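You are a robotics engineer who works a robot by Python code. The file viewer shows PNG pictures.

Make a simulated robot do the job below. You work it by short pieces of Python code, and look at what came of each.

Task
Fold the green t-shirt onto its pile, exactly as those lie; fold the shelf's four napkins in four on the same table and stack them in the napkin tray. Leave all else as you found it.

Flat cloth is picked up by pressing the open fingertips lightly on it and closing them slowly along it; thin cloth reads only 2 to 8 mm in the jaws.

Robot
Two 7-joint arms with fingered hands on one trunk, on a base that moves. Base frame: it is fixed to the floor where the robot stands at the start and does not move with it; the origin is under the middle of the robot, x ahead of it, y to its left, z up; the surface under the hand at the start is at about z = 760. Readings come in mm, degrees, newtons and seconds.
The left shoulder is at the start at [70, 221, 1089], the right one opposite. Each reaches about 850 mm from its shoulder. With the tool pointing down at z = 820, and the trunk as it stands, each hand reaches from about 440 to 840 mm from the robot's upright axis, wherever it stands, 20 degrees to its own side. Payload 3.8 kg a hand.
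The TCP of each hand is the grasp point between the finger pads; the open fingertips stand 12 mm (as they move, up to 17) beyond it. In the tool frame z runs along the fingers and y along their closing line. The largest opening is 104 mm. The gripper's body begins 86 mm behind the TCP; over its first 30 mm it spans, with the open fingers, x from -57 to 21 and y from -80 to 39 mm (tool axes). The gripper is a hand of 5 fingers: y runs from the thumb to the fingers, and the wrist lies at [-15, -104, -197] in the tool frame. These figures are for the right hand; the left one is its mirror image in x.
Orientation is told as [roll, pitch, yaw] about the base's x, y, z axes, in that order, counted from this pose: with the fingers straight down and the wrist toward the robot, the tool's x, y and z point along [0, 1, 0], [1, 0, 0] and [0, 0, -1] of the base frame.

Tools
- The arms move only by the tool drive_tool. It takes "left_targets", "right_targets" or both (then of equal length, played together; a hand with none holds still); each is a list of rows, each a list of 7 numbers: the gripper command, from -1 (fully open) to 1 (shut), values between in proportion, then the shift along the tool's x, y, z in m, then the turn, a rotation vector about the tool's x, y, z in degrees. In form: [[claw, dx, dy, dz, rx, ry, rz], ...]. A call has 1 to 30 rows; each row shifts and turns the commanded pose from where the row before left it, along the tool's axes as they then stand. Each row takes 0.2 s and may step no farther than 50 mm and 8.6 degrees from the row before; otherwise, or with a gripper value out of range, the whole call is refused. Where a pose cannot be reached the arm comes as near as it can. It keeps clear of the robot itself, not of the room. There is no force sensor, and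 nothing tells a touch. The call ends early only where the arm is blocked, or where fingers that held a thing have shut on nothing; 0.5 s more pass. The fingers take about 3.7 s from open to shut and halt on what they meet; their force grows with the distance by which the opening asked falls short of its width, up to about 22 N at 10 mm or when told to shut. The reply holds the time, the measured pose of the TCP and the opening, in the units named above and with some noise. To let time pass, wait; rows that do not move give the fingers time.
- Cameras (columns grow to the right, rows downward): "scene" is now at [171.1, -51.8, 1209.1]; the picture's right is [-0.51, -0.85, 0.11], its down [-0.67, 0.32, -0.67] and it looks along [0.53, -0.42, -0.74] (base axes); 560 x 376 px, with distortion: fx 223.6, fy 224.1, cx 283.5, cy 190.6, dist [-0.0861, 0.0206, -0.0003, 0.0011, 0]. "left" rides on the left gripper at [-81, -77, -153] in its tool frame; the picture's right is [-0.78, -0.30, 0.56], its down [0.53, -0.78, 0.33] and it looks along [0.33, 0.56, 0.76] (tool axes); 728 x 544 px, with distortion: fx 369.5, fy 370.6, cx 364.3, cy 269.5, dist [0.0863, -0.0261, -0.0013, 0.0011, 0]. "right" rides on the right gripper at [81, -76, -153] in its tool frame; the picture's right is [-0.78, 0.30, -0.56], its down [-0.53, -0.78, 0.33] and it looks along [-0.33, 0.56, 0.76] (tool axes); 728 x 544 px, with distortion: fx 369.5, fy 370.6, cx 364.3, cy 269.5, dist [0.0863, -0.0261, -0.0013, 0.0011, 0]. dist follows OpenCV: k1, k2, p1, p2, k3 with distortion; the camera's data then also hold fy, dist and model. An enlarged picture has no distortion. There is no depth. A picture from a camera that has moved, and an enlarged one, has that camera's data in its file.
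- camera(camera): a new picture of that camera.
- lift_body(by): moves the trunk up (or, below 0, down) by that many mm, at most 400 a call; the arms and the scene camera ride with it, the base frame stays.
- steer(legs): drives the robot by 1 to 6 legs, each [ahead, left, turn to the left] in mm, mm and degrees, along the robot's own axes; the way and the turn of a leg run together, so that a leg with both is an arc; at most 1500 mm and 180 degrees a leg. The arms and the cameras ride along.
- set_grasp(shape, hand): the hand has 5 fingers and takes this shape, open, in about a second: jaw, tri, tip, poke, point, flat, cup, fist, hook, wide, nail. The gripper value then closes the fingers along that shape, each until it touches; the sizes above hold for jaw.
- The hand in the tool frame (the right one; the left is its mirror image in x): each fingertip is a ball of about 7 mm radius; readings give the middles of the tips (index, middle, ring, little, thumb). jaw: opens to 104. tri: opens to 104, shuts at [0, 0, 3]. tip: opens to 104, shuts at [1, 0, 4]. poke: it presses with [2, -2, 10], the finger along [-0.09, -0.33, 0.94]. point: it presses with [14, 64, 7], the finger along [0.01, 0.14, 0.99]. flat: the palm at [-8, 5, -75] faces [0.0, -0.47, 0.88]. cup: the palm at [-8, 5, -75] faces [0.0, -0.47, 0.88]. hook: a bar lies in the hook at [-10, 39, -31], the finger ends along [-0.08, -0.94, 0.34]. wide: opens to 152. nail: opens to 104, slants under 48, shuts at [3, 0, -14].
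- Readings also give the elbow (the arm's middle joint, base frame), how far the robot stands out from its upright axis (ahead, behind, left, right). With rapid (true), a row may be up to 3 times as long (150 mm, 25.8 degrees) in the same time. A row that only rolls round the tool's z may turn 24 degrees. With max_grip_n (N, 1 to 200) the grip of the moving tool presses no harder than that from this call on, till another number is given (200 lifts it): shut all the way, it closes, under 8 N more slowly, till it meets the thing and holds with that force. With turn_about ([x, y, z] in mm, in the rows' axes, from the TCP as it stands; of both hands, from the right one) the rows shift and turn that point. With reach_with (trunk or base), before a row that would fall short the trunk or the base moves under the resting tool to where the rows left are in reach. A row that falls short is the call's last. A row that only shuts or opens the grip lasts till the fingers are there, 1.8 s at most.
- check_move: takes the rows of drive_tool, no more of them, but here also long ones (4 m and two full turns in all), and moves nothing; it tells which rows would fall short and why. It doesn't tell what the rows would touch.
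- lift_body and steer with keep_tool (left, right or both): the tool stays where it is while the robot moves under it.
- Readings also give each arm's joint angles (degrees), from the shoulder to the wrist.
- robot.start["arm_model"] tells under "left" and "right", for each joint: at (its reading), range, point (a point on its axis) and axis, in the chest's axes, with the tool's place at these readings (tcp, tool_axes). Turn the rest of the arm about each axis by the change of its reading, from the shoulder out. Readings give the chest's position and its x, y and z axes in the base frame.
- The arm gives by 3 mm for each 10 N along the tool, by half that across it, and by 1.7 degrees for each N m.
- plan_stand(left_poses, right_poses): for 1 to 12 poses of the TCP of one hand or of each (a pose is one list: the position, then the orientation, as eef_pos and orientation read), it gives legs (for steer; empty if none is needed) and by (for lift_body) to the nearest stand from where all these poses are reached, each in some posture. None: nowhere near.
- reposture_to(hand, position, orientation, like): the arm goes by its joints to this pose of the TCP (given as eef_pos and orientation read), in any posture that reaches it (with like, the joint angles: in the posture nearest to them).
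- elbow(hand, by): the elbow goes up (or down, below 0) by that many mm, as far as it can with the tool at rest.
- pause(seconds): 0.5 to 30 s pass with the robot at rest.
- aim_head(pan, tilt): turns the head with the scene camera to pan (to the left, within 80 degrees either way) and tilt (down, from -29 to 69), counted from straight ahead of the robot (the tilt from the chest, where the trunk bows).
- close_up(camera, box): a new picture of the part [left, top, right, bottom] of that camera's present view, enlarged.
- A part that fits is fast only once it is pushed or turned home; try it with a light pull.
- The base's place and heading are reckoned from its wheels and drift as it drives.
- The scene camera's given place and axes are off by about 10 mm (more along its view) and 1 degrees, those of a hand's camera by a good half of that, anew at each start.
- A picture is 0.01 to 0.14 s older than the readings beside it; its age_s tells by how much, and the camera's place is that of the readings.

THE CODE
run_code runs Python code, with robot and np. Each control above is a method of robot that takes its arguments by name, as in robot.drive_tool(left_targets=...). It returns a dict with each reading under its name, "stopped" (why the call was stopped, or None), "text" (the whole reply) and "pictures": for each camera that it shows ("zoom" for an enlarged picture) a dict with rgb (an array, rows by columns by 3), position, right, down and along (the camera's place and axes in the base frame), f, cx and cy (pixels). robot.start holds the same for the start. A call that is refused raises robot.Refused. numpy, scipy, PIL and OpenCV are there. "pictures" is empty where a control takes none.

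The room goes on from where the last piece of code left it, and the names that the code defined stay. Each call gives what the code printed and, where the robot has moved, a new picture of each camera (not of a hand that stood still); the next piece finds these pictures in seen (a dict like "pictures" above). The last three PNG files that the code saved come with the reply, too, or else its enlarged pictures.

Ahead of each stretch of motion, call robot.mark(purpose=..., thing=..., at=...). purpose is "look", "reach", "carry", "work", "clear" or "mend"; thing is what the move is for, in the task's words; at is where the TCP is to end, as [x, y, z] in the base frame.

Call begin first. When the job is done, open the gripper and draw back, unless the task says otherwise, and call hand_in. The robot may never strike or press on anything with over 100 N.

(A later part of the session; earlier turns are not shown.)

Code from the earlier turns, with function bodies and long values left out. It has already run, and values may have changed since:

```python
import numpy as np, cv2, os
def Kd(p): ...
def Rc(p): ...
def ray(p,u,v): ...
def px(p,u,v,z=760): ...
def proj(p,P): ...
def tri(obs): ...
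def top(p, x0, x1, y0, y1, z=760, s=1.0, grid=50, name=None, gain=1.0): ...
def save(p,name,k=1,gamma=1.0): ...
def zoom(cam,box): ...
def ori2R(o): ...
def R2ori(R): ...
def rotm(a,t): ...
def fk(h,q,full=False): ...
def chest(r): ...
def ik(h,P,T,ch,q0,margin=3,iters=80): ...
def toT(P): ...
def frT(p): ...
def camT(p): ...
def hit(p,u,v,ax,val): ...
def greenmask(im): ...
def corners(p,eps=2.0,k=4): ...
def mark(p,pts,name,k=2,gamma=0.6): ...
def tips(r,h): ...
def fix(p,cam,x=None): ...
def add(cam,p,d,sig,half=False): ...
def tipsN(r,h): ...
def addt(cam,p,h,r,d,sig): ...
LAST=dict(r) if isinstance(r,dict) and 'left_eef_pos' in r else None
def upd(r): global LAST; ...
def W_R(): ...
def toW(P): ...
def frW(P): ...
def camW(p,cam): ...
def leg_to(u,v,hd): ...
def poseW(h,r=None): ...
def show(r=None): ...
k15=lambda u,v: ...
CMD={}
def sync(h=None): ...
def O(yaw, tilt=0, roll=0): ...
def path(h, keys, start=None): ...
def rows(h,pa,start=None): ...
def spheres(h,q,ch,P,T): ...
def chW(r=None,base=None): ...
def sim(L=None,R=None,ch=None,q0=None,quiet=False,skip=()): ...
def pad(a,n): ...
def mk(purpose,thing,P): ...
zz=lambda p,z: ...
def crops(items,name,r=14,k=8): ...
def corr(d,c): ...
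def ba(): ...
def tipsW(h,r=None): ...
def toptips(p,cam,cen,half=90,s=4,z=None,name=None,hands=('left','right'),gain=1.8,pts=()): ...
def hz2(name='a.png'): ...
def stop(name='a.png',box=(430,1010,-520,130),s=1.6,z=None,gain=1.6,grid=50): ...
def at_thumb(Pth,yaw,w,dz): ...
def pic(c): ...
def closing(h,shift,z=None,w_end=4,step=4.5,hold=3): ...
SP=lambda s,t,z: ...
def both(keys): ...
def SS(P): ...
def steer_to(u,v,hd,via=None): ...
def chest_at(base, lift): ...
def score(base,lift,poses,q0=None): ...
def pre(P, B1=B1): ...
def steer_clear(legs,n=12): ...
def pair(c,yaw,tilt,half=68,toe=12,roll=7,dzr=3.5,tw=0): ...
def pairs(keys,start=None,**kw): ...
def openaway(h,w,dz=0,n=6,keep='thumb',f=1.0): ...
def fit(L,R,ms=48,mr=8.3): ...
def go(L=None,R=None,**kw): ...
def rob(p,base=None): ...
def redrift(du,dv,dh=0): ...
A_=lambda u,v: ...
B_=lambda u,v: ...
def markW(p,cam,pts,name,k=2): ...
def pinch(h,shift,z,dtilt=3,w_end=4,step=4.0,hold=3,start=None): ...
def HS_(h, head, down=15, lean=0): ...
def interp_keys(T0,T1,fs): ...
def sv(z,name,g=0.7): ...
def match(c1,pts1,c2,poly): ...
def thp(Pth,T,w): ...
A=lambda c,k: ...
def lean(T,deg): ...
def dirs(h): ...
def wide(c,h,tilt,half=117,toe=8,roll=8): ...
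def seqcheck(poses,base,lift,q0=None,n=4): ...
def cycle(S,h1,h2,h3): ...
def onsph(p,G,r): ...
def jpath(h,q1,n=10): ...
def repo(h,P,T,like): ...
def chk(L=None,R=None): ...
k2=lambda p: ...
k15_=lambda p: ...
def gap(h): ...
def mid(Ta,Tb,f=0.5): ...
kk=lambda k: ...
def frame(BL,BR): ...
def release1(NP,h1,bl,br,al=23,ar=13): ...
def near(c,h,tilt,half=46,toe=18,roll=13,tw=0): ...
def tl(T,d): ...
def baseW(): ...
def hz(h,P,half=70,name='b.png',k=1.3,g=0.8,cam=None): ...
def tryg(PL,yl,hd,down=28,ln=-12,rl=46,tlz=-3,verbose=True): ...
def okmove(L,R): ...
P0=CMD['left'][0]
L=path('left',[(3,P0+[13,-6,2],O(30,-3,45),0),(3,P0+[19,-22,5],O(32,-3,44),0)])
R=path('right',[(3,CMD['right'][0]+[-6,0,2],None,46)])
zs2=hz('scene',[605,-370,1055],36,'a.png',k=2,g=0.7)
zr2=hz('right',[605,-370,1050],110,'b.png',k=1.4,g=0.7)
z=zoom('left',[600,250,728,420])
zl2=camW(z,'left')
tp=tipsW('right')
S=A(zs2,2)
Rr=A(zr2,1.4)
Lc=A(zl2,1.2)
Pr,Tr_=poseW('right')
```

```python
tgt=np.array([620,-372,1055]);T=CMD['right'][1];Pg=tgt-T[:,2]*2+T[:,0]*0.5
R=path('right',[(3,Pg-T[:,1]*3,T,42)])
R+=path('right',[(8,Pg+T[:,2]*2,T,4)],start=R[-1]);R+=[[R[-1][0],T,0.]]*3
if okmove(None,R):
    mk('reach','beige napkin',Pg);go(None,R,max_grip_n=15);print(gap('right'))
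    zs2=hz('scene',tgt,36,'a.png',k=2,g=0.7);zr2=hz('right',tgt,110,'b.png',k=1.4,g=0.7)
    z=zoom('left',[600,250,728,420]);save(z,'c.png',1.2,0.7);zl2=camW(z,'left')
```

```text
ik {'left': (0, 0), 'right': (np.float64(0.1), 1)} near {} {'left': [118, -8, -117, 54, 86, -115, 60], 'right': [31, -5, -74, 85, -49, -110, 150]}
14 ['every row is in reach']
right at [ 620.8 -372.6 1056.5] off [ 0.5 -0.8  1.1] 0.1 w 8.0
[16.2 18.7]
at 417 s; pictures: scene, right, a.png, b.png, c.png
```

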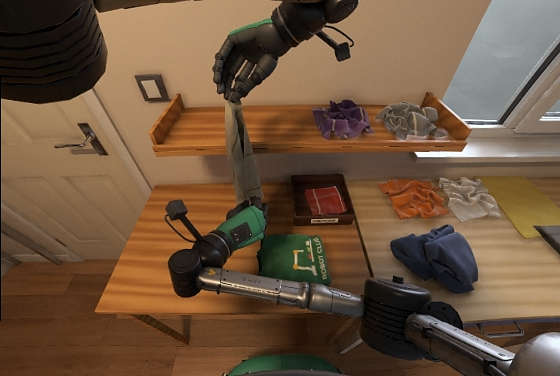

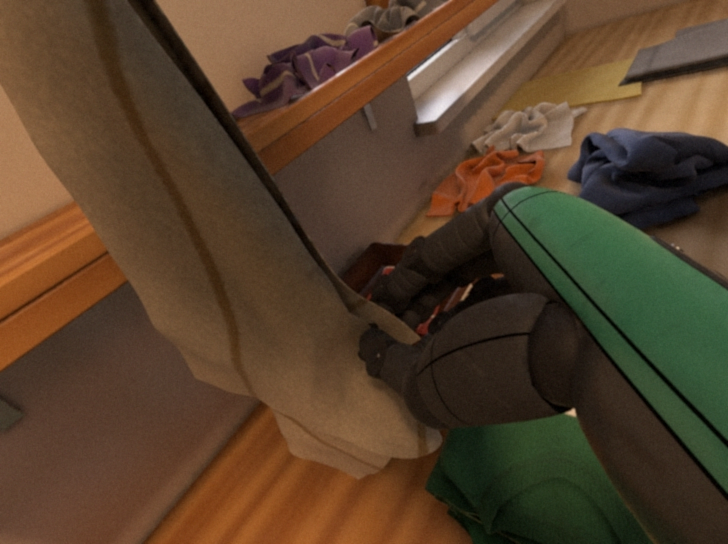

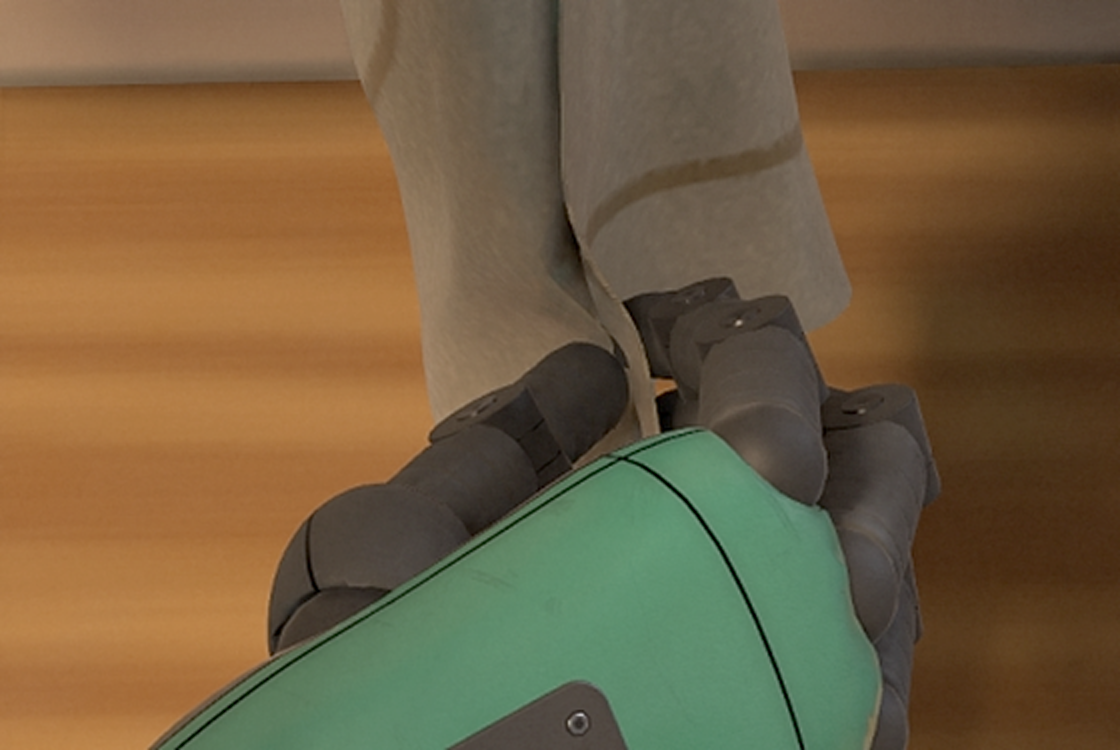

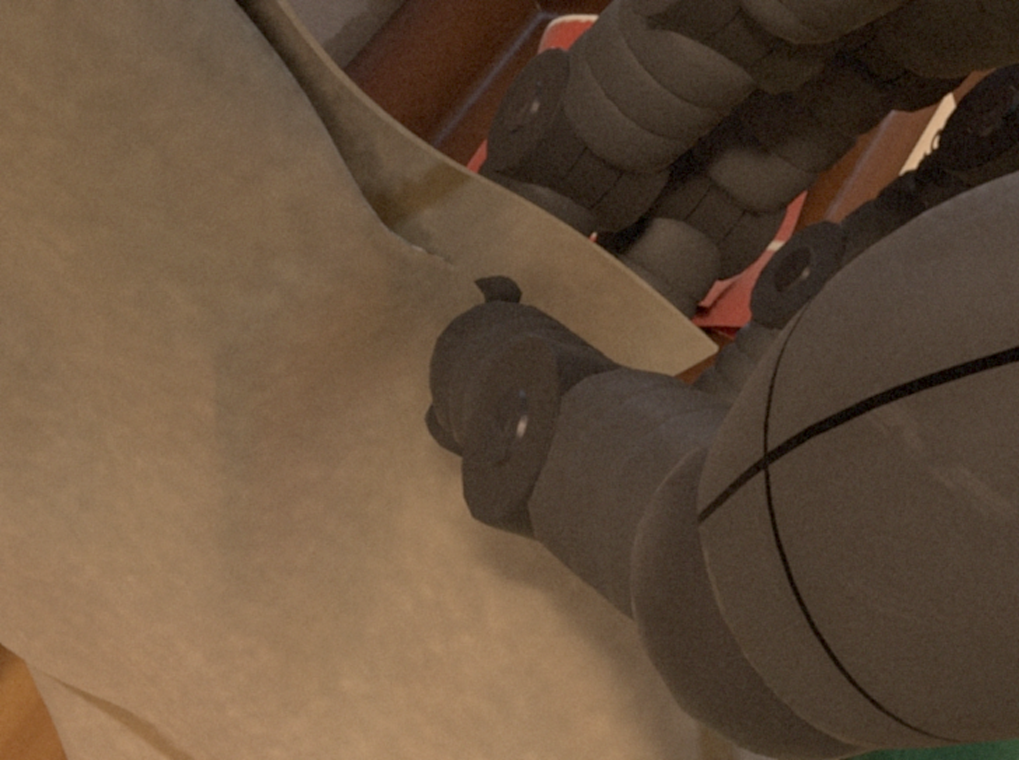

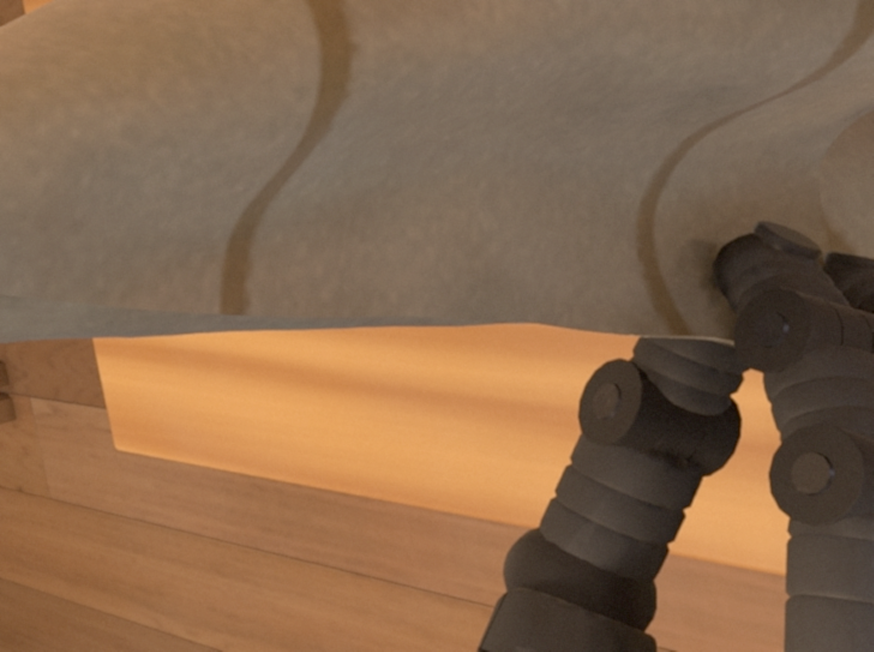

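```python
P0,T,_=CMD['right'];T2=HS_('right',12,28,-12);P1=P0+[-2,-27,6]
R=path('right',[(4,P1,T2,0)])
R+=path('right',[(1,None,None,8),(4,P1+T2[:,1]*5,None,19),(2,None,None,19)],start=R[-1])
if okmove(None,R):
    mk('mend','beige napkin',P1);go(None,R);print(gap('right'))
    tgt=poseW('right')[0]
    zs2=hz('scene',tgt,36,'a.png',k=2,g=0.7);zr2=hz('right',tgt,110,'b.png',k=1.4,g=0.7)
```

```text
ik {'left': (0, 0), 'right': (np.float64(0.2), 0)} near {} {'left': [118, -8, -117, 54, 86, -115, 60], 'right': [34, 6, -78, 98, -41, -109, 150]}
11 ['every row is in reach']
right at [ 619.5 -404.2 1063.4] off [-0.2 -0.6  1.1] 0.3 w 17.0
[32.6 35.2]
at 421 s; pictures: scene, right, a.png, b.png
```

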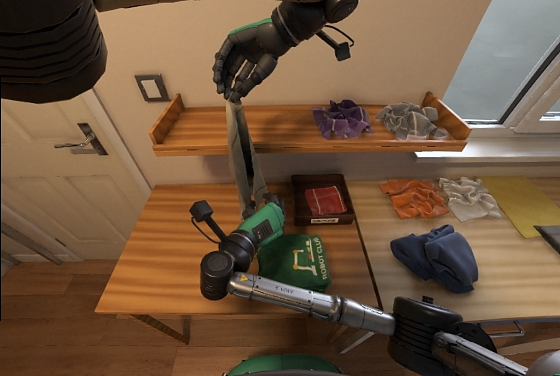

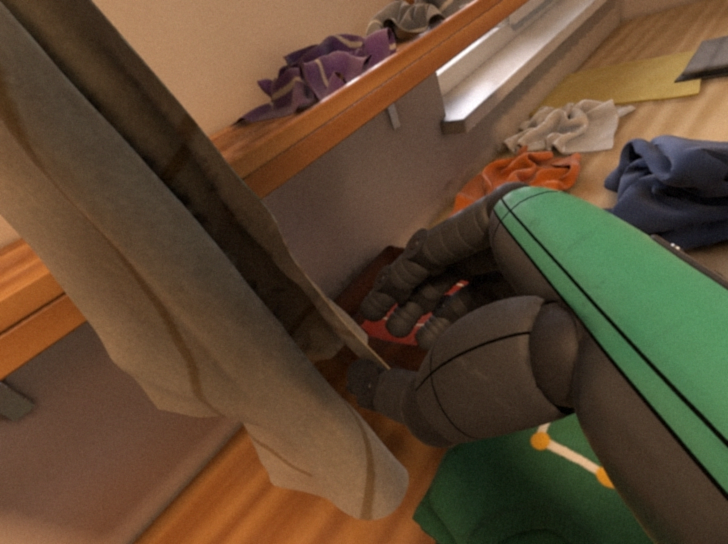

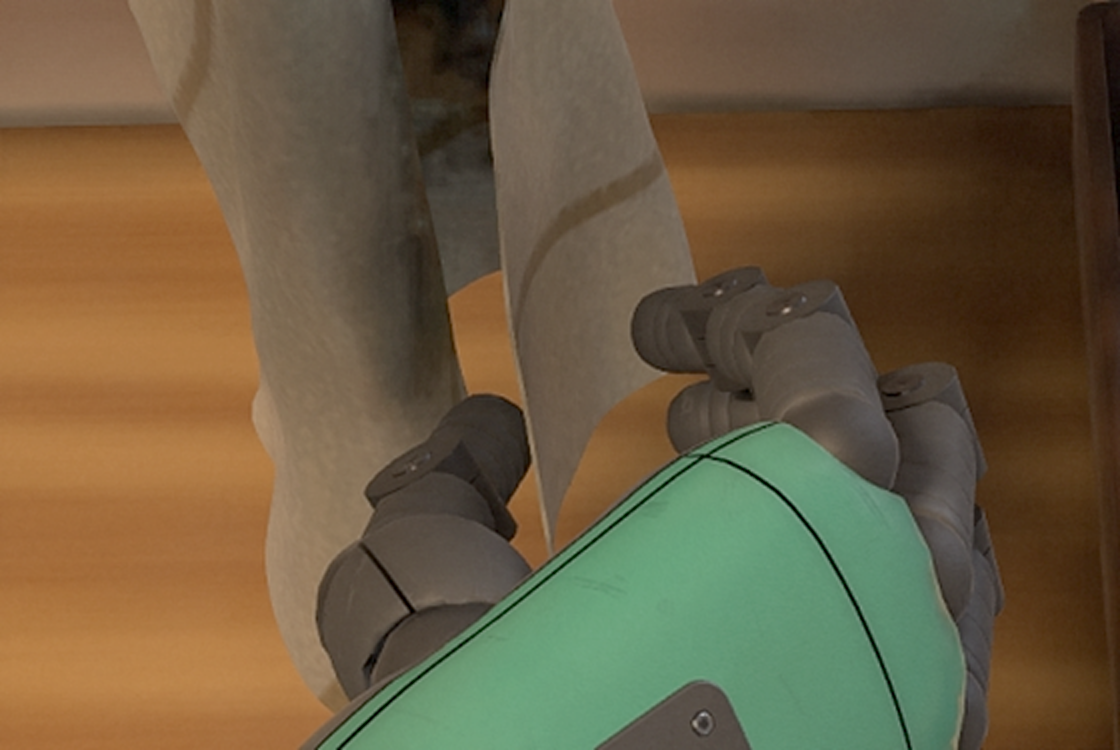

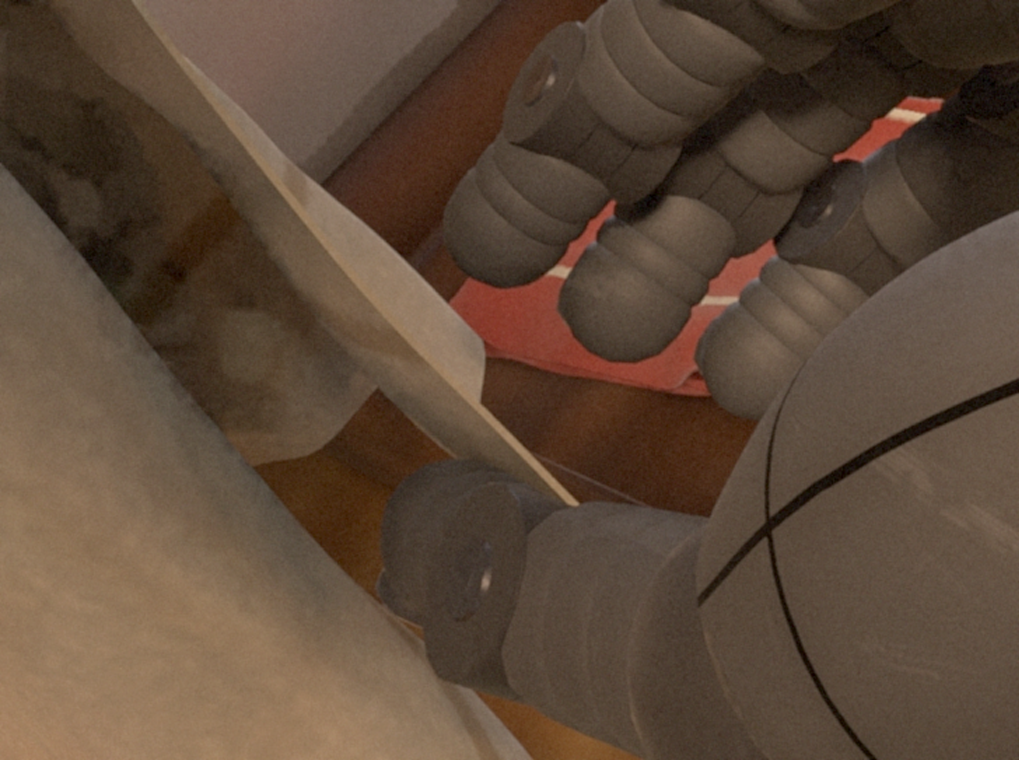

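```python
S=A(zs2,2);Rr=A(zr2,1.4);Pr,Tr_=poseW('right');tp=tipsW('right')
print((proj(zs2,tp[[0,4]])*2).round(),(proj(zr2,tp[[0,4]])*1.4).round())
for k,(s,r) in {'FR':((555,560),(615,545)),'s3':((513,322),(415,355))}.items():
    b=tri([S(s[0]-25,s[1]-21),Rr(r[0]-14,r[1]+14)]);print(k,b,'tool',(Tr_.T@(b[0]-Pr)).round(1))
print(LAST['right_fingertips'])
```

```text
[[652. 307.]
 [471. 419.]] [[488. 238.]
 [444. 543.]]
FR (array([ 605.4, -396.7, 1048.9]), [2.9, 2.9]) tool [-16.  -13.9  -4.1]
s3 (array([ 618.7, -392.9, 1080.7]), [2.4, 2.4]) tool [18.  -7.6 -6.8]
[[6.0, 15.4, 4.0], [-11.7, 16.4, 4.3], [-28.7, 16.9, 0.0], [-41.8, 18.6, -11.7], [0.2, -16.7, 3.0]]
at 421 s; pictures: none, as the robot has not moved
```

```python
P0,T,_=CMD['right'];P1=P0+T@np.array([-1.5,-6,4.5])
R=path('right',[(1,P0+T@np.array([-1.5,-2.5,4.5]),None,17),(3,P1,None,4)]);R+=[[P1,T,0.]]*3
go(None,R);print(gap('right'))
tgt=poseW('right')[0]
zs2=hz('scene',tgt,36,'a.png',k=2,g=0.7);zr2=hz('right',tgt,110,'b.png',k=1.4,g=0.7)
```

```text
right at [ 621.2 -398.  1059. ] off [ 0.  -0.4  1.2] 0.3 w 3.2
[11.2 14.3]
at 425 s; pictures: scene, right, a.png, b.png
```

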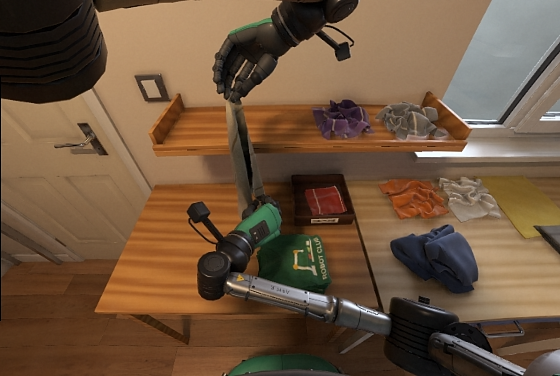

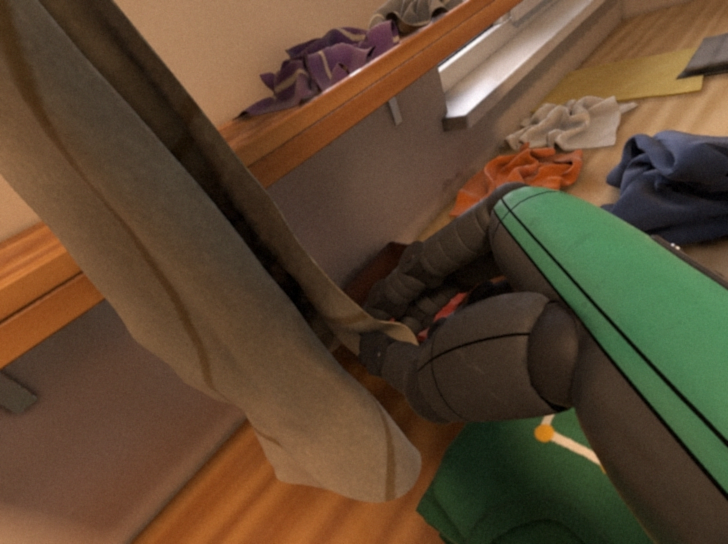

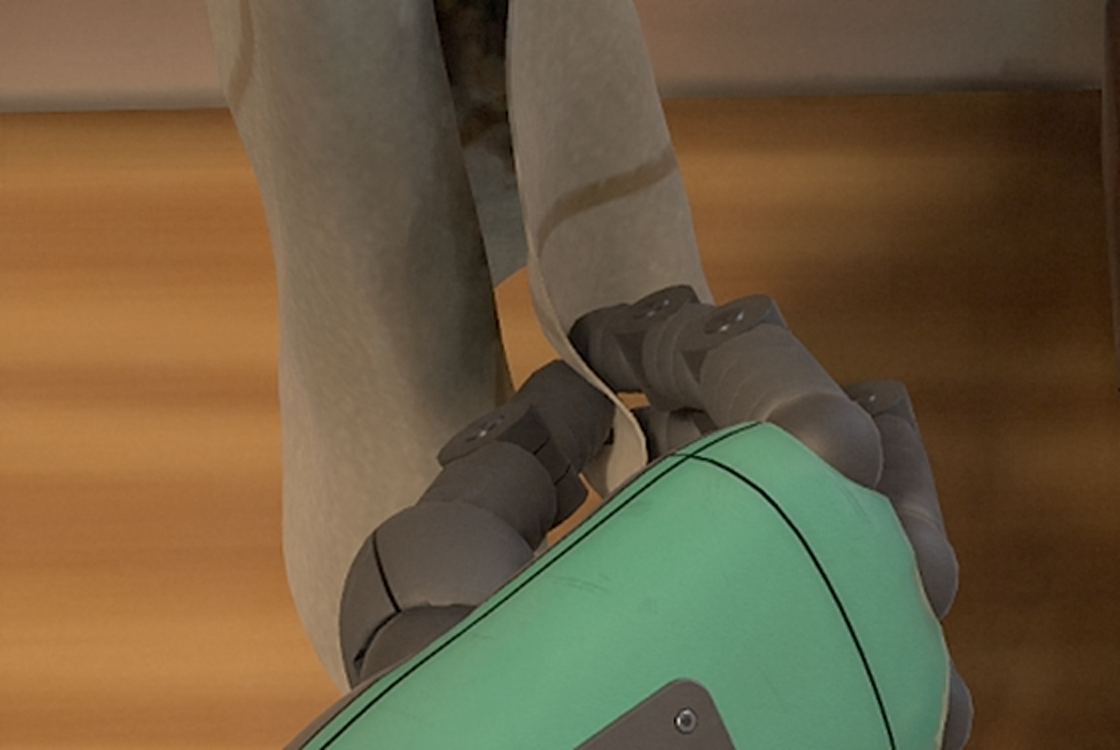

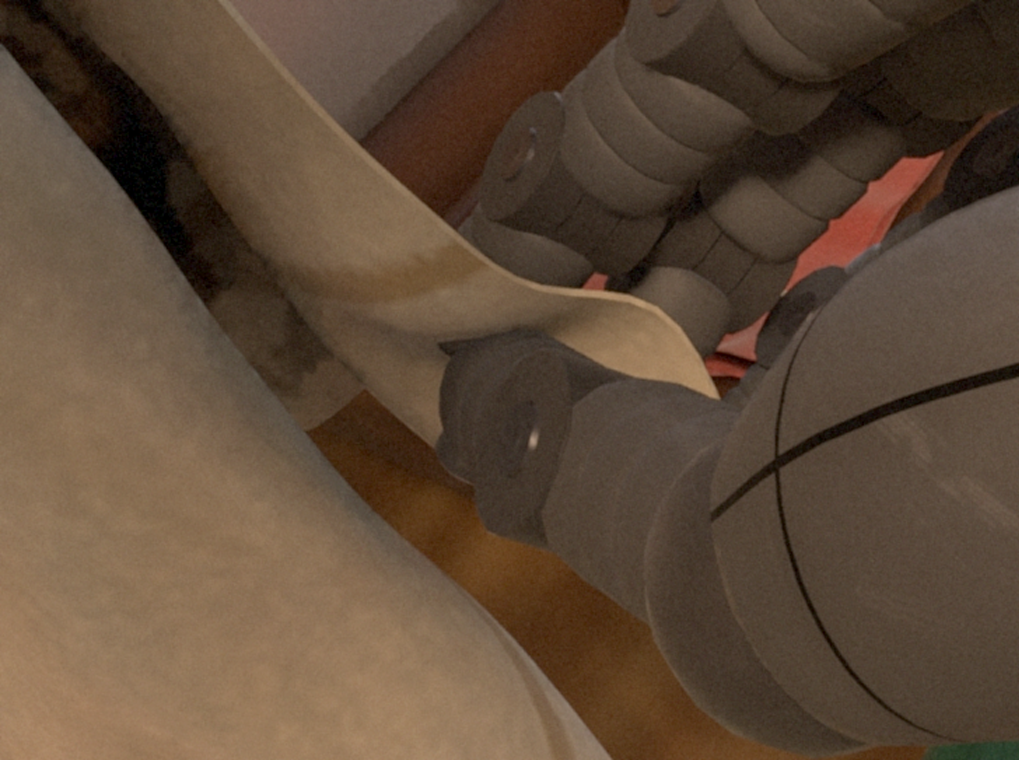

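```python
(PLs,TLs),(PRs,TRs)=wide([580,-440,1258],0,22,half=115)
TL0=CMD['left'][1];TR0=CMD['right'][1]
L=path('left',[(5,[640,-355,1278],mid(TL0,TLs,0.38),0),(5,[605,-335,1266],mid(TL0,TLs,0.76),0),(4,PLs,TLs,0)])
R=path('right',[(5,[615,-465,1092],mid(TR0,TRs,0.36),0),(5,[598,-532,1172],mid(TR0,TRs,0.72),0),(4,PRs,TRs,0)])
print([round(np.linalg.norm(a[0]-b[0])) for a,b in zip(L,R)])
if okmove(L,R):
    mk('carry','beige napkin',PLs);go(L,R);print(gap('left'),gap('right'),LAST['left_joint angles'],LAST['right_joint angles'])
```

```text
[231, 227, 223, 220, 218, 216, 215, 215, 217, 218, 220, 222, 226, 230]
ik {'left': (np.float64(10.0), 13), 'right': (np.float64(19.9), 11)} near {} {'left': [126, 68, -112, 141, 54, -59, 79], 'right': [73, 64, -58, 141, 50, -76, 68]}
14 ['right hand would fall short: row 11, 12, 13, 14 (row 11: joint 4 at its end (1 is at the shoulder); short by 19.0 mm and 5.0 degrees; another posture of the arm reaches the last pose; with reach_with the robot looks for a place from which the rows are in reach)']
at 425 s; pictures: scene
```

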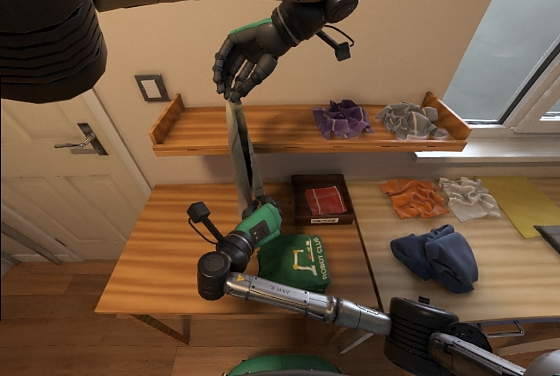

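```python
(PLs,TLs),(PRs,TRs)=wide([640,-440,1258],0,16,half=115)
L=path('left',[(5,[665,-355,1278],mid(TL0,TLs,0.38),0),(5,[650,-335,1266],mid(TL0,TLs,0.76),0),(4,PLs,TLs,0)])
R=path('right',[(5,[632,-465,1090],mid(TR0,TRs,0.36),0),(5,[640,-532,1170],mid(TR0,TRs,0.72),0),(4,PRs,TRs,0)])
print([round(np.linalg.norm(a[0]-b[0])) for a,b in zip(L,R)])
if okmove(L,R):
    mk('carry','beige napkin',PLs);go(L,R);print(gap('left'),gap('right'),LAST['left_joint angles'],LAST['right_joint angles'])
```

```text
[232, 229, 226, 222, 220, 219, 217, 217, 218, 219, 220, 223, 226, 230]
ik {'left': (np.float64(0.0), 13), 'right': (np.float64(0.0), 13)} near {} {'left': [123, 61, -110, 128, 61, -55, 73], 'right': [64, 53, -47, 128, 49, -81, 57]}
14 ['every row is in reach']
left at [ 639.7 -324.8 1259.1] off [-0.3  0.2  1.1] 0.3 w 7.2
right at [ 639.2 -555.4 1262.1] off [-0.8 -0.4  1.6] 0.2 w 2.2
[13.3 13.3] [10.5 13.1] [115.9, 62.1, -102.7, 127.9, 60.3, -57.8, 71.2] [63.3, 52.1, -45.8, 128.1, 48.9, -81.8, 56.4]
at 429 s; pictures: scene, right, left
```

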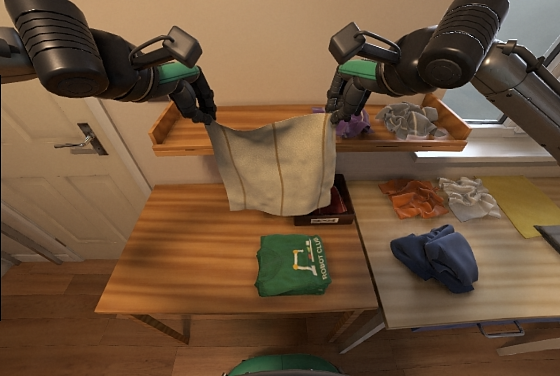

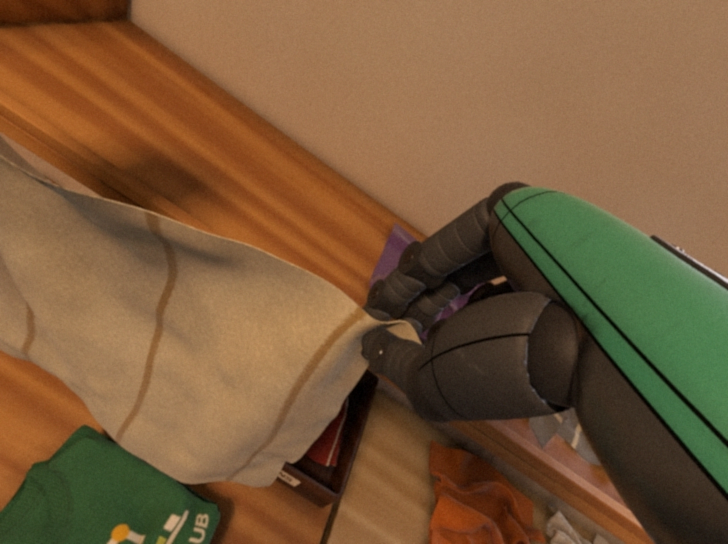

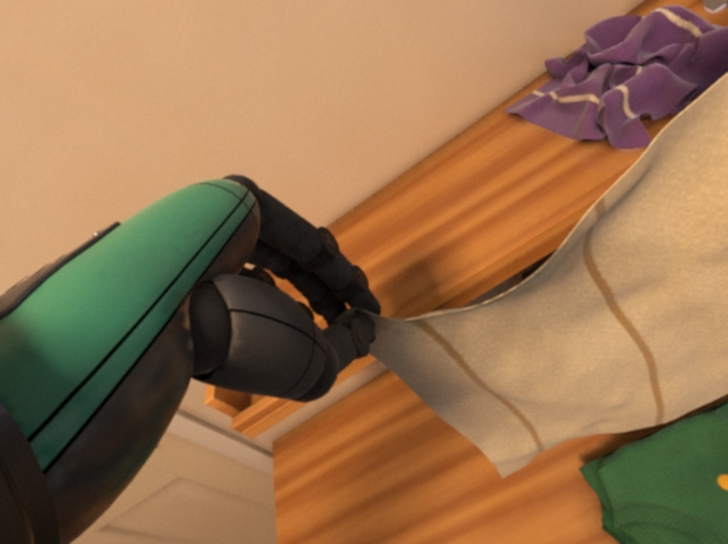

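```python
steer_clear([(130,-146,0)])
mk('carry','beige napkin',[608,-27,1038])
steer_to(130,-146,0)
upd(robot.lift_body(by=-220));sync()
for h in CMD: CMD[h][2]=0.
print(baseW(),poseW('left')[0].round(1),poseW('right')[0].round(1),gap('left'),gap('right'),LAST['left_joint angles'],LAST['right_joint angles'],toW(LAST['chest position']).round(),LAST['trunk travel left (down, up)'])
save(pic('scene'),'a.png',2,0.8)
```

```text
{}
base [ 128.9 -142.    -0.5] {'left': [2.0, -2.7, 0.9], 'right': [0.9, -2.7, 1.4]}
[ 128.8434422  -142.18269525   -0.5       ] [ 601.8  -28.1 1041.4] [ 597.8 -257.7 1043.9] [13.3 13.3] [10.5 13.1] [80.5, 61.3, -50.3, 137.5, 55.8, -79.8, 63.3] [60.3, 43.6, -28.5, 137.7, 44.9, -96.8, 53.0] [ 151. -140. 1116.] [-190.0, 267.0]
at 436 s; pictures: scene, right, left, a.png
```

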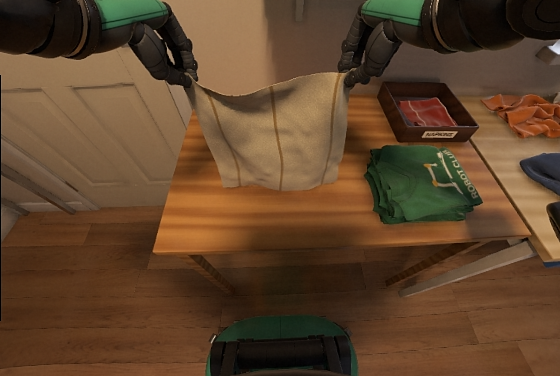

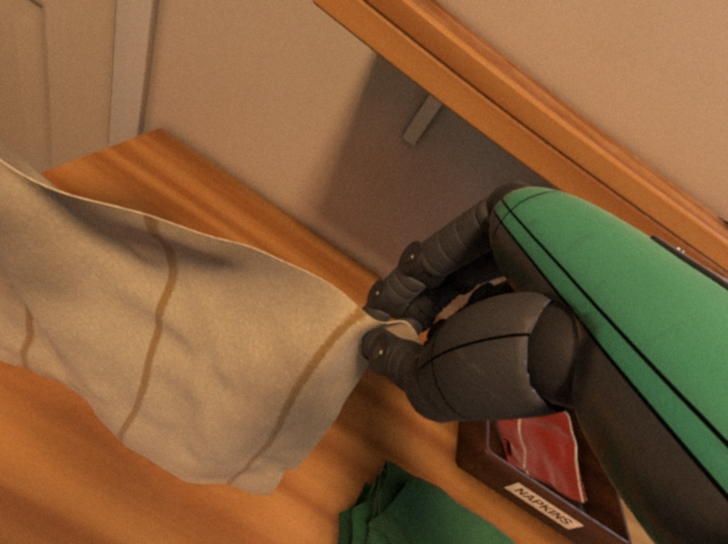

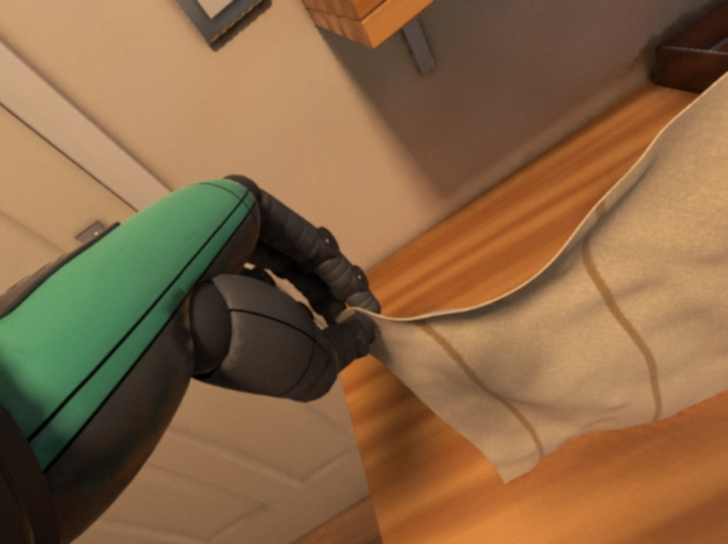

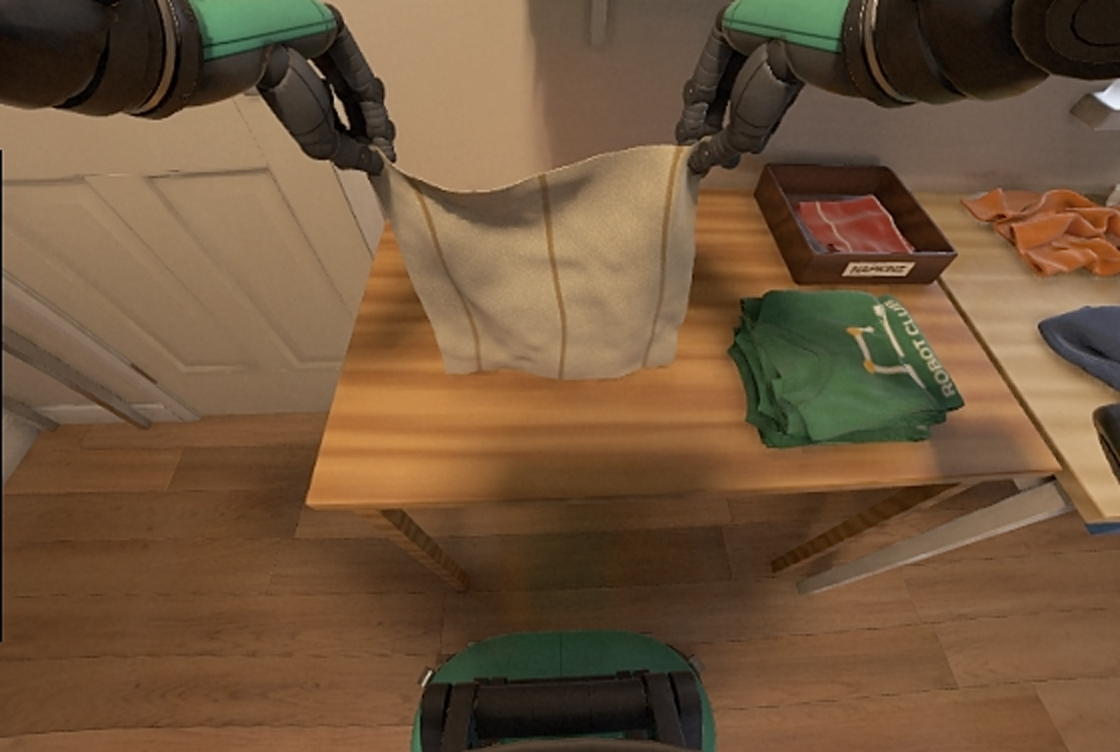

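```python
z=zoom('scene',[170,55,370,200]);save(z,'a.png',2,0.8);zs2=camW(z,'scene')
cl=camW(pic('left'),'left');cr=camW(pic('right'),'right')
zl2=hz('left',poseW('left')[0],90,'b.png',k=1.2,g=0.7);zr2=hz('right',poseW('right')[0],90,'c.png',k=1.2,g=0.7)
cs=camW(pic('scene'),'scene')
print('table corners',px(cs,153.5,252.5,759.5).round(),px(cs,530,235,759.5).round())
```

```text
table corners [456. 115. 760.] [ 445. -736.  760.]
at 436 s; pictures: a.png, b.png, c.png
```

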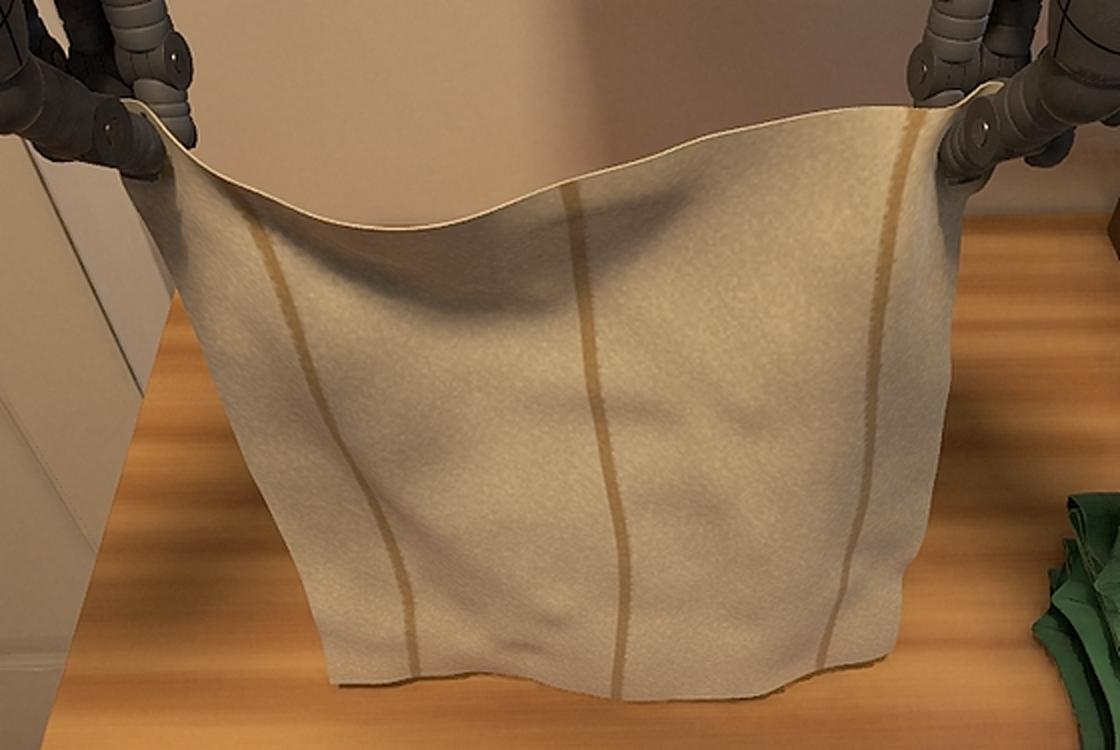

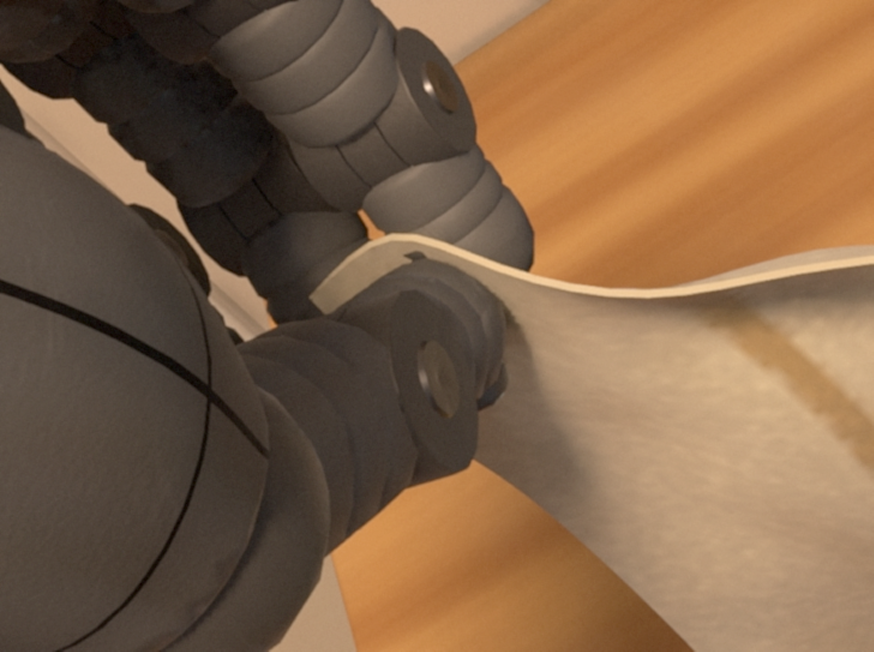

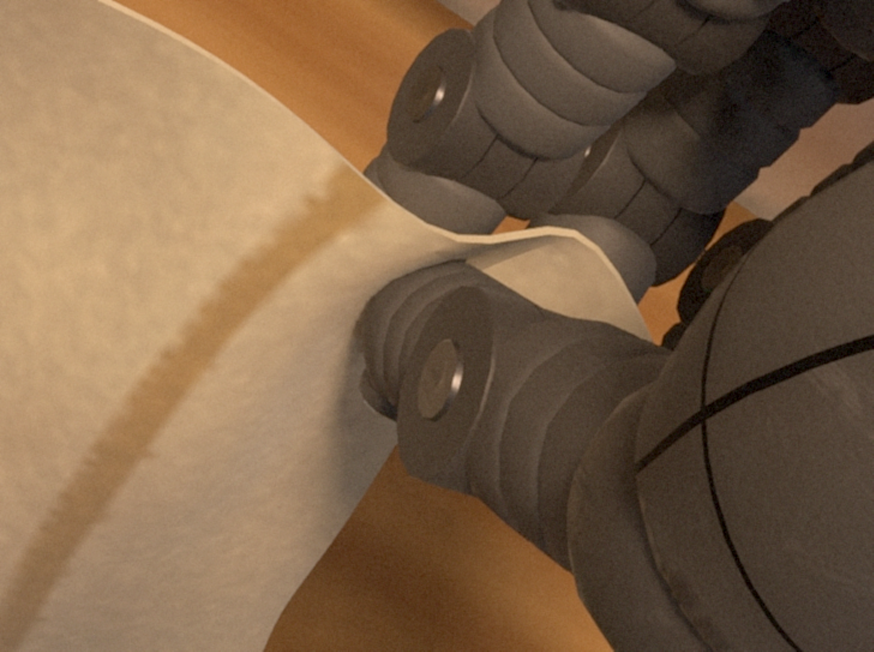

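```python
S=A(zs2,2);zl=A(zl2,1.2);zr=A(zr2,1.2)
F={'BL':[S(330,684),(cl,505,483)],'BLs':[S(415,678),(cl,541,459)],'Bm':[S(617,698),(cl,657,420),(cr,121,440)],'BRs':[S(820,668),(cr,228,483)],'BR':[S(890,652),(cr,272,493)],
'TL':[S(121,100),zl(310,298)],'TLs':[S(235,187),zl(715,292)],'Tm':[S(568,182),(cl,600,203),(cr,150,212)],'TRs':[S(918,108),zr(367,182)],'TR':[S(1003,88),zr(650,340)]}
Q={}
for k,o in F.items():
    Q[k],e=tri(o);print(k,Q[k],e)
ks=['BL','BLs','Bm','BRs','BR'];print([round(np.linalg.norm(Q[a]-Q[b])) for a,b in zip(ks,ks[1:])])
ks=['TL','TLs','Tm','TRs','TR'];print([round(np.linalg.norm(Q[a]-Q[b])) for a,b in zip(ks,ks[1:])])
print([round(np.linalg.norm(Q[a]-Q[b])) for a,b in (('TL','BL'),('TLs','BLs'),('Tm','Bm'),('TRs','BRs'),('TR','BR'))])
for h,k in (('left','TL'),('left','TLs'),('right','TR'),('right','TRs')): P,T=poseW(h);print(h,k,(T.T@(Q[k]-P)).round(1))
```

```text
BL [599.4 -25.5 784.8] [0.6, 0.6]
BLs [602.7 -63.8 781.8] [0.1, 0.1]
Bm [ 592.4 -159.7  774.3] [1.2, 2.9, 3.5]
BRs [ 604.6 -257.9  773.7] [0.4, 0.4]
BR [ 617.8 -298.8  765.2] [1.8, 1.8]
TL [ 608.7  -22.5 1050.2] [3.6, 3.6]
TLs [ 591.5  -54.  1036. ] [0.7, 0.7]
Tm [ 593.  -145.3 1036.8] [1.7, 2.2, 3.9]
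TRs [ 608.3 -245.1 1045.1] [0.1, 0.1]
TR [ 601.2 -269.5 1054.5] [4.3, 4.3]
[39, 97, 99, 44]
[39, 91, 101, 27]
[266, 255, 263, 272, 291]
left TL [ 5.6  8.2 -7.7]
left TLs [-26.3  -7.4   7.4]
right TR [-10.6   4.9 -11.2]
right TRs [10.9 11.7  3.7]
at 436 s; pictures: none, as the robot has not moved
```

```python
keys=[(3,[668,-152,1028],16),(3,[735,-156,975],16),(3,[786,-158,912],17),(2,[814,-158,868],18)]
kl=[];kr=[]
for n,c,t in keys:
    (a,Ta),(b,Tb)=wide(c,0,t,half=117.5);kl.append((n,a,Ta,0));kr.append((n,b,Tb,0))
L=path('left',kl);R=path('right',kr)
if okmove(L,R):
    mk('work','beige napkin',kl[-1][1]);go(L,R);print(gap('left'),gap('right'))
    cs=stop('a.png',box=(540,900,-350,50),s=2.4,z=761,gain=1.5)
```

```text
ik {'left': (np.float64(0.0), 10), 'right': (np.float64(0.0), 10)} near {('right', 'shelf'): (-9, 5, 'hand2'), ('right', 'lip'): (-10, 5, 'hand2')} {'left': [71, 38, -65, 90, 34, -49, 50], 'right': [56, 31, -40, 89, 32, -55, 31]}
11 ['every row is in reach']
left at [814.6 -39.5 865. ] off [ 0.6  1.  -3. ] 0.5 w 7.2
right at [ 813.8 -275.9  867.8] off [-0.2 -0.4 -2.7] 0.6 w 2.2
[13.3 13.3] [10.5 13.1]
at 439 s; pictures: scene, right, left, a.png
```

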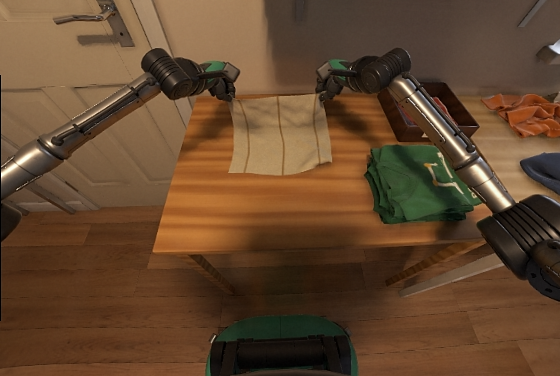

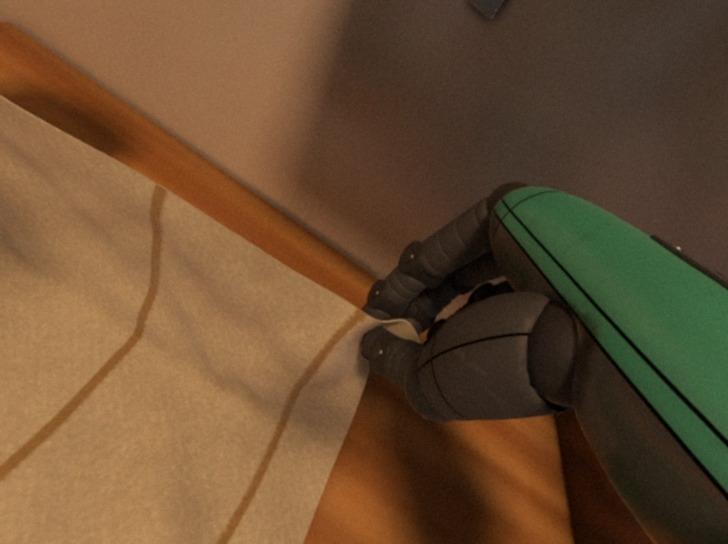

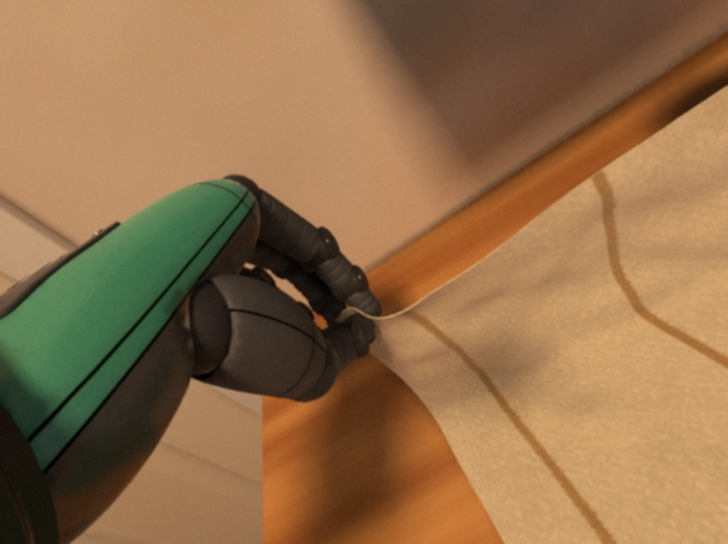

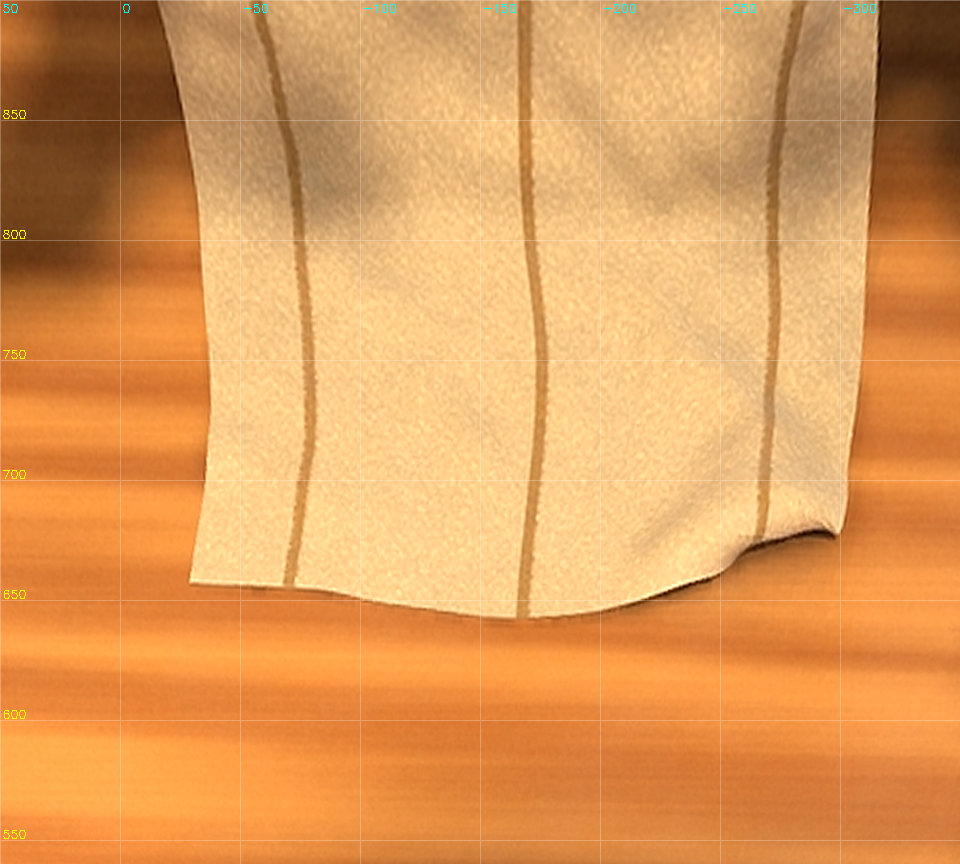

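```python
def okmove(L,R,minc=0,skip=()):
    Lf,Rf=fit(L,R);kw={}
    if Lf: kw['left_targets']=rows('left',Lf)[:30]
    if Rf: kw['right_targets']=rows('right',Rf)[:30]
    _,_,w=sim(Lf,Rf,skip=skip);t=robot.check_move(**kw)['text'];print(len(Lf or Rf),[x for x in t.split('\n') if 'fingertips at' not in x])
    ok='every row is in reach' in t and min(v[0] for v in w.values())>=minc
    if not ok: print('NOT RUN')
    return ok
zs2=hz('scene',[680,-275,762],26,'a.png',k=2,g=0.7)
```

```text
at 439 s; pictures: a.png
```

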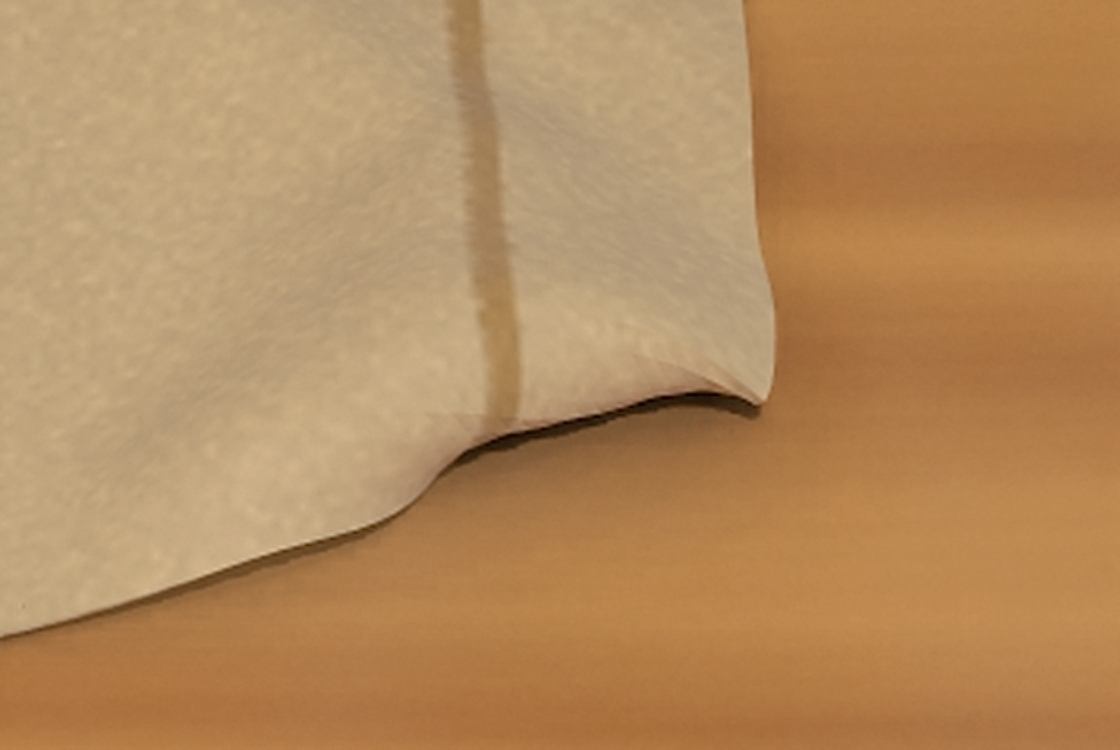

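```python
def wkeys(keys,hd=0,half=117.5):
    kl=[];kr=[]
    for n,c,t in keys:
        (a,Ta),(b,Tb)=wide(c,hd,t,half=half);kl.append((n,a,Ta,0));kr.append((n,b,Tb,0))
    return path('left',kl),path('right',kr)
L,R=wkeys([(2,[765,-158,925],17),(2,[700,-158,990],14),(2,[645,-158,1040],10),(3,[572,-158,1056],6),(3,[570,-158,1048],6),(3,[600,-158,1034],7),(5,[665,-158,1026],10)])
if okmove(L,R):
    mk('mend','beige napkin',L[-1][0]);go(L,R);print(gap('left'),gap('right'))
    zs2=hz('scene',[630,-165,780],95,'a.png',k=2,g=0.7)
```

```text
ik {'left': (np.float64(0.3), 15), 'right': (np.float64(0.3), 15)} near {('right', 'shelf'): (7, 2, 'hand2'), ('right', 'lip'): (5, 3, 'hand3')} {'left': [83, 50, -55, 121, 56, -82, 57], 'right': [63, 39, -30, 120, 47, -93, 42]}
20 ['every row is in reach']
left at [ 666.1  -40.9 1023.9] off [ 1.1 -0.4 -2.1] 0.6 w 7.2
right at [ 666.1 -276.6 1026. ] off [ 1.1 -1.1 -2.5] 0.4 w 2.2
[12.2 12.9] [10.5 13.1]
at 444 s; pictures: scene, right, left, a.png
```

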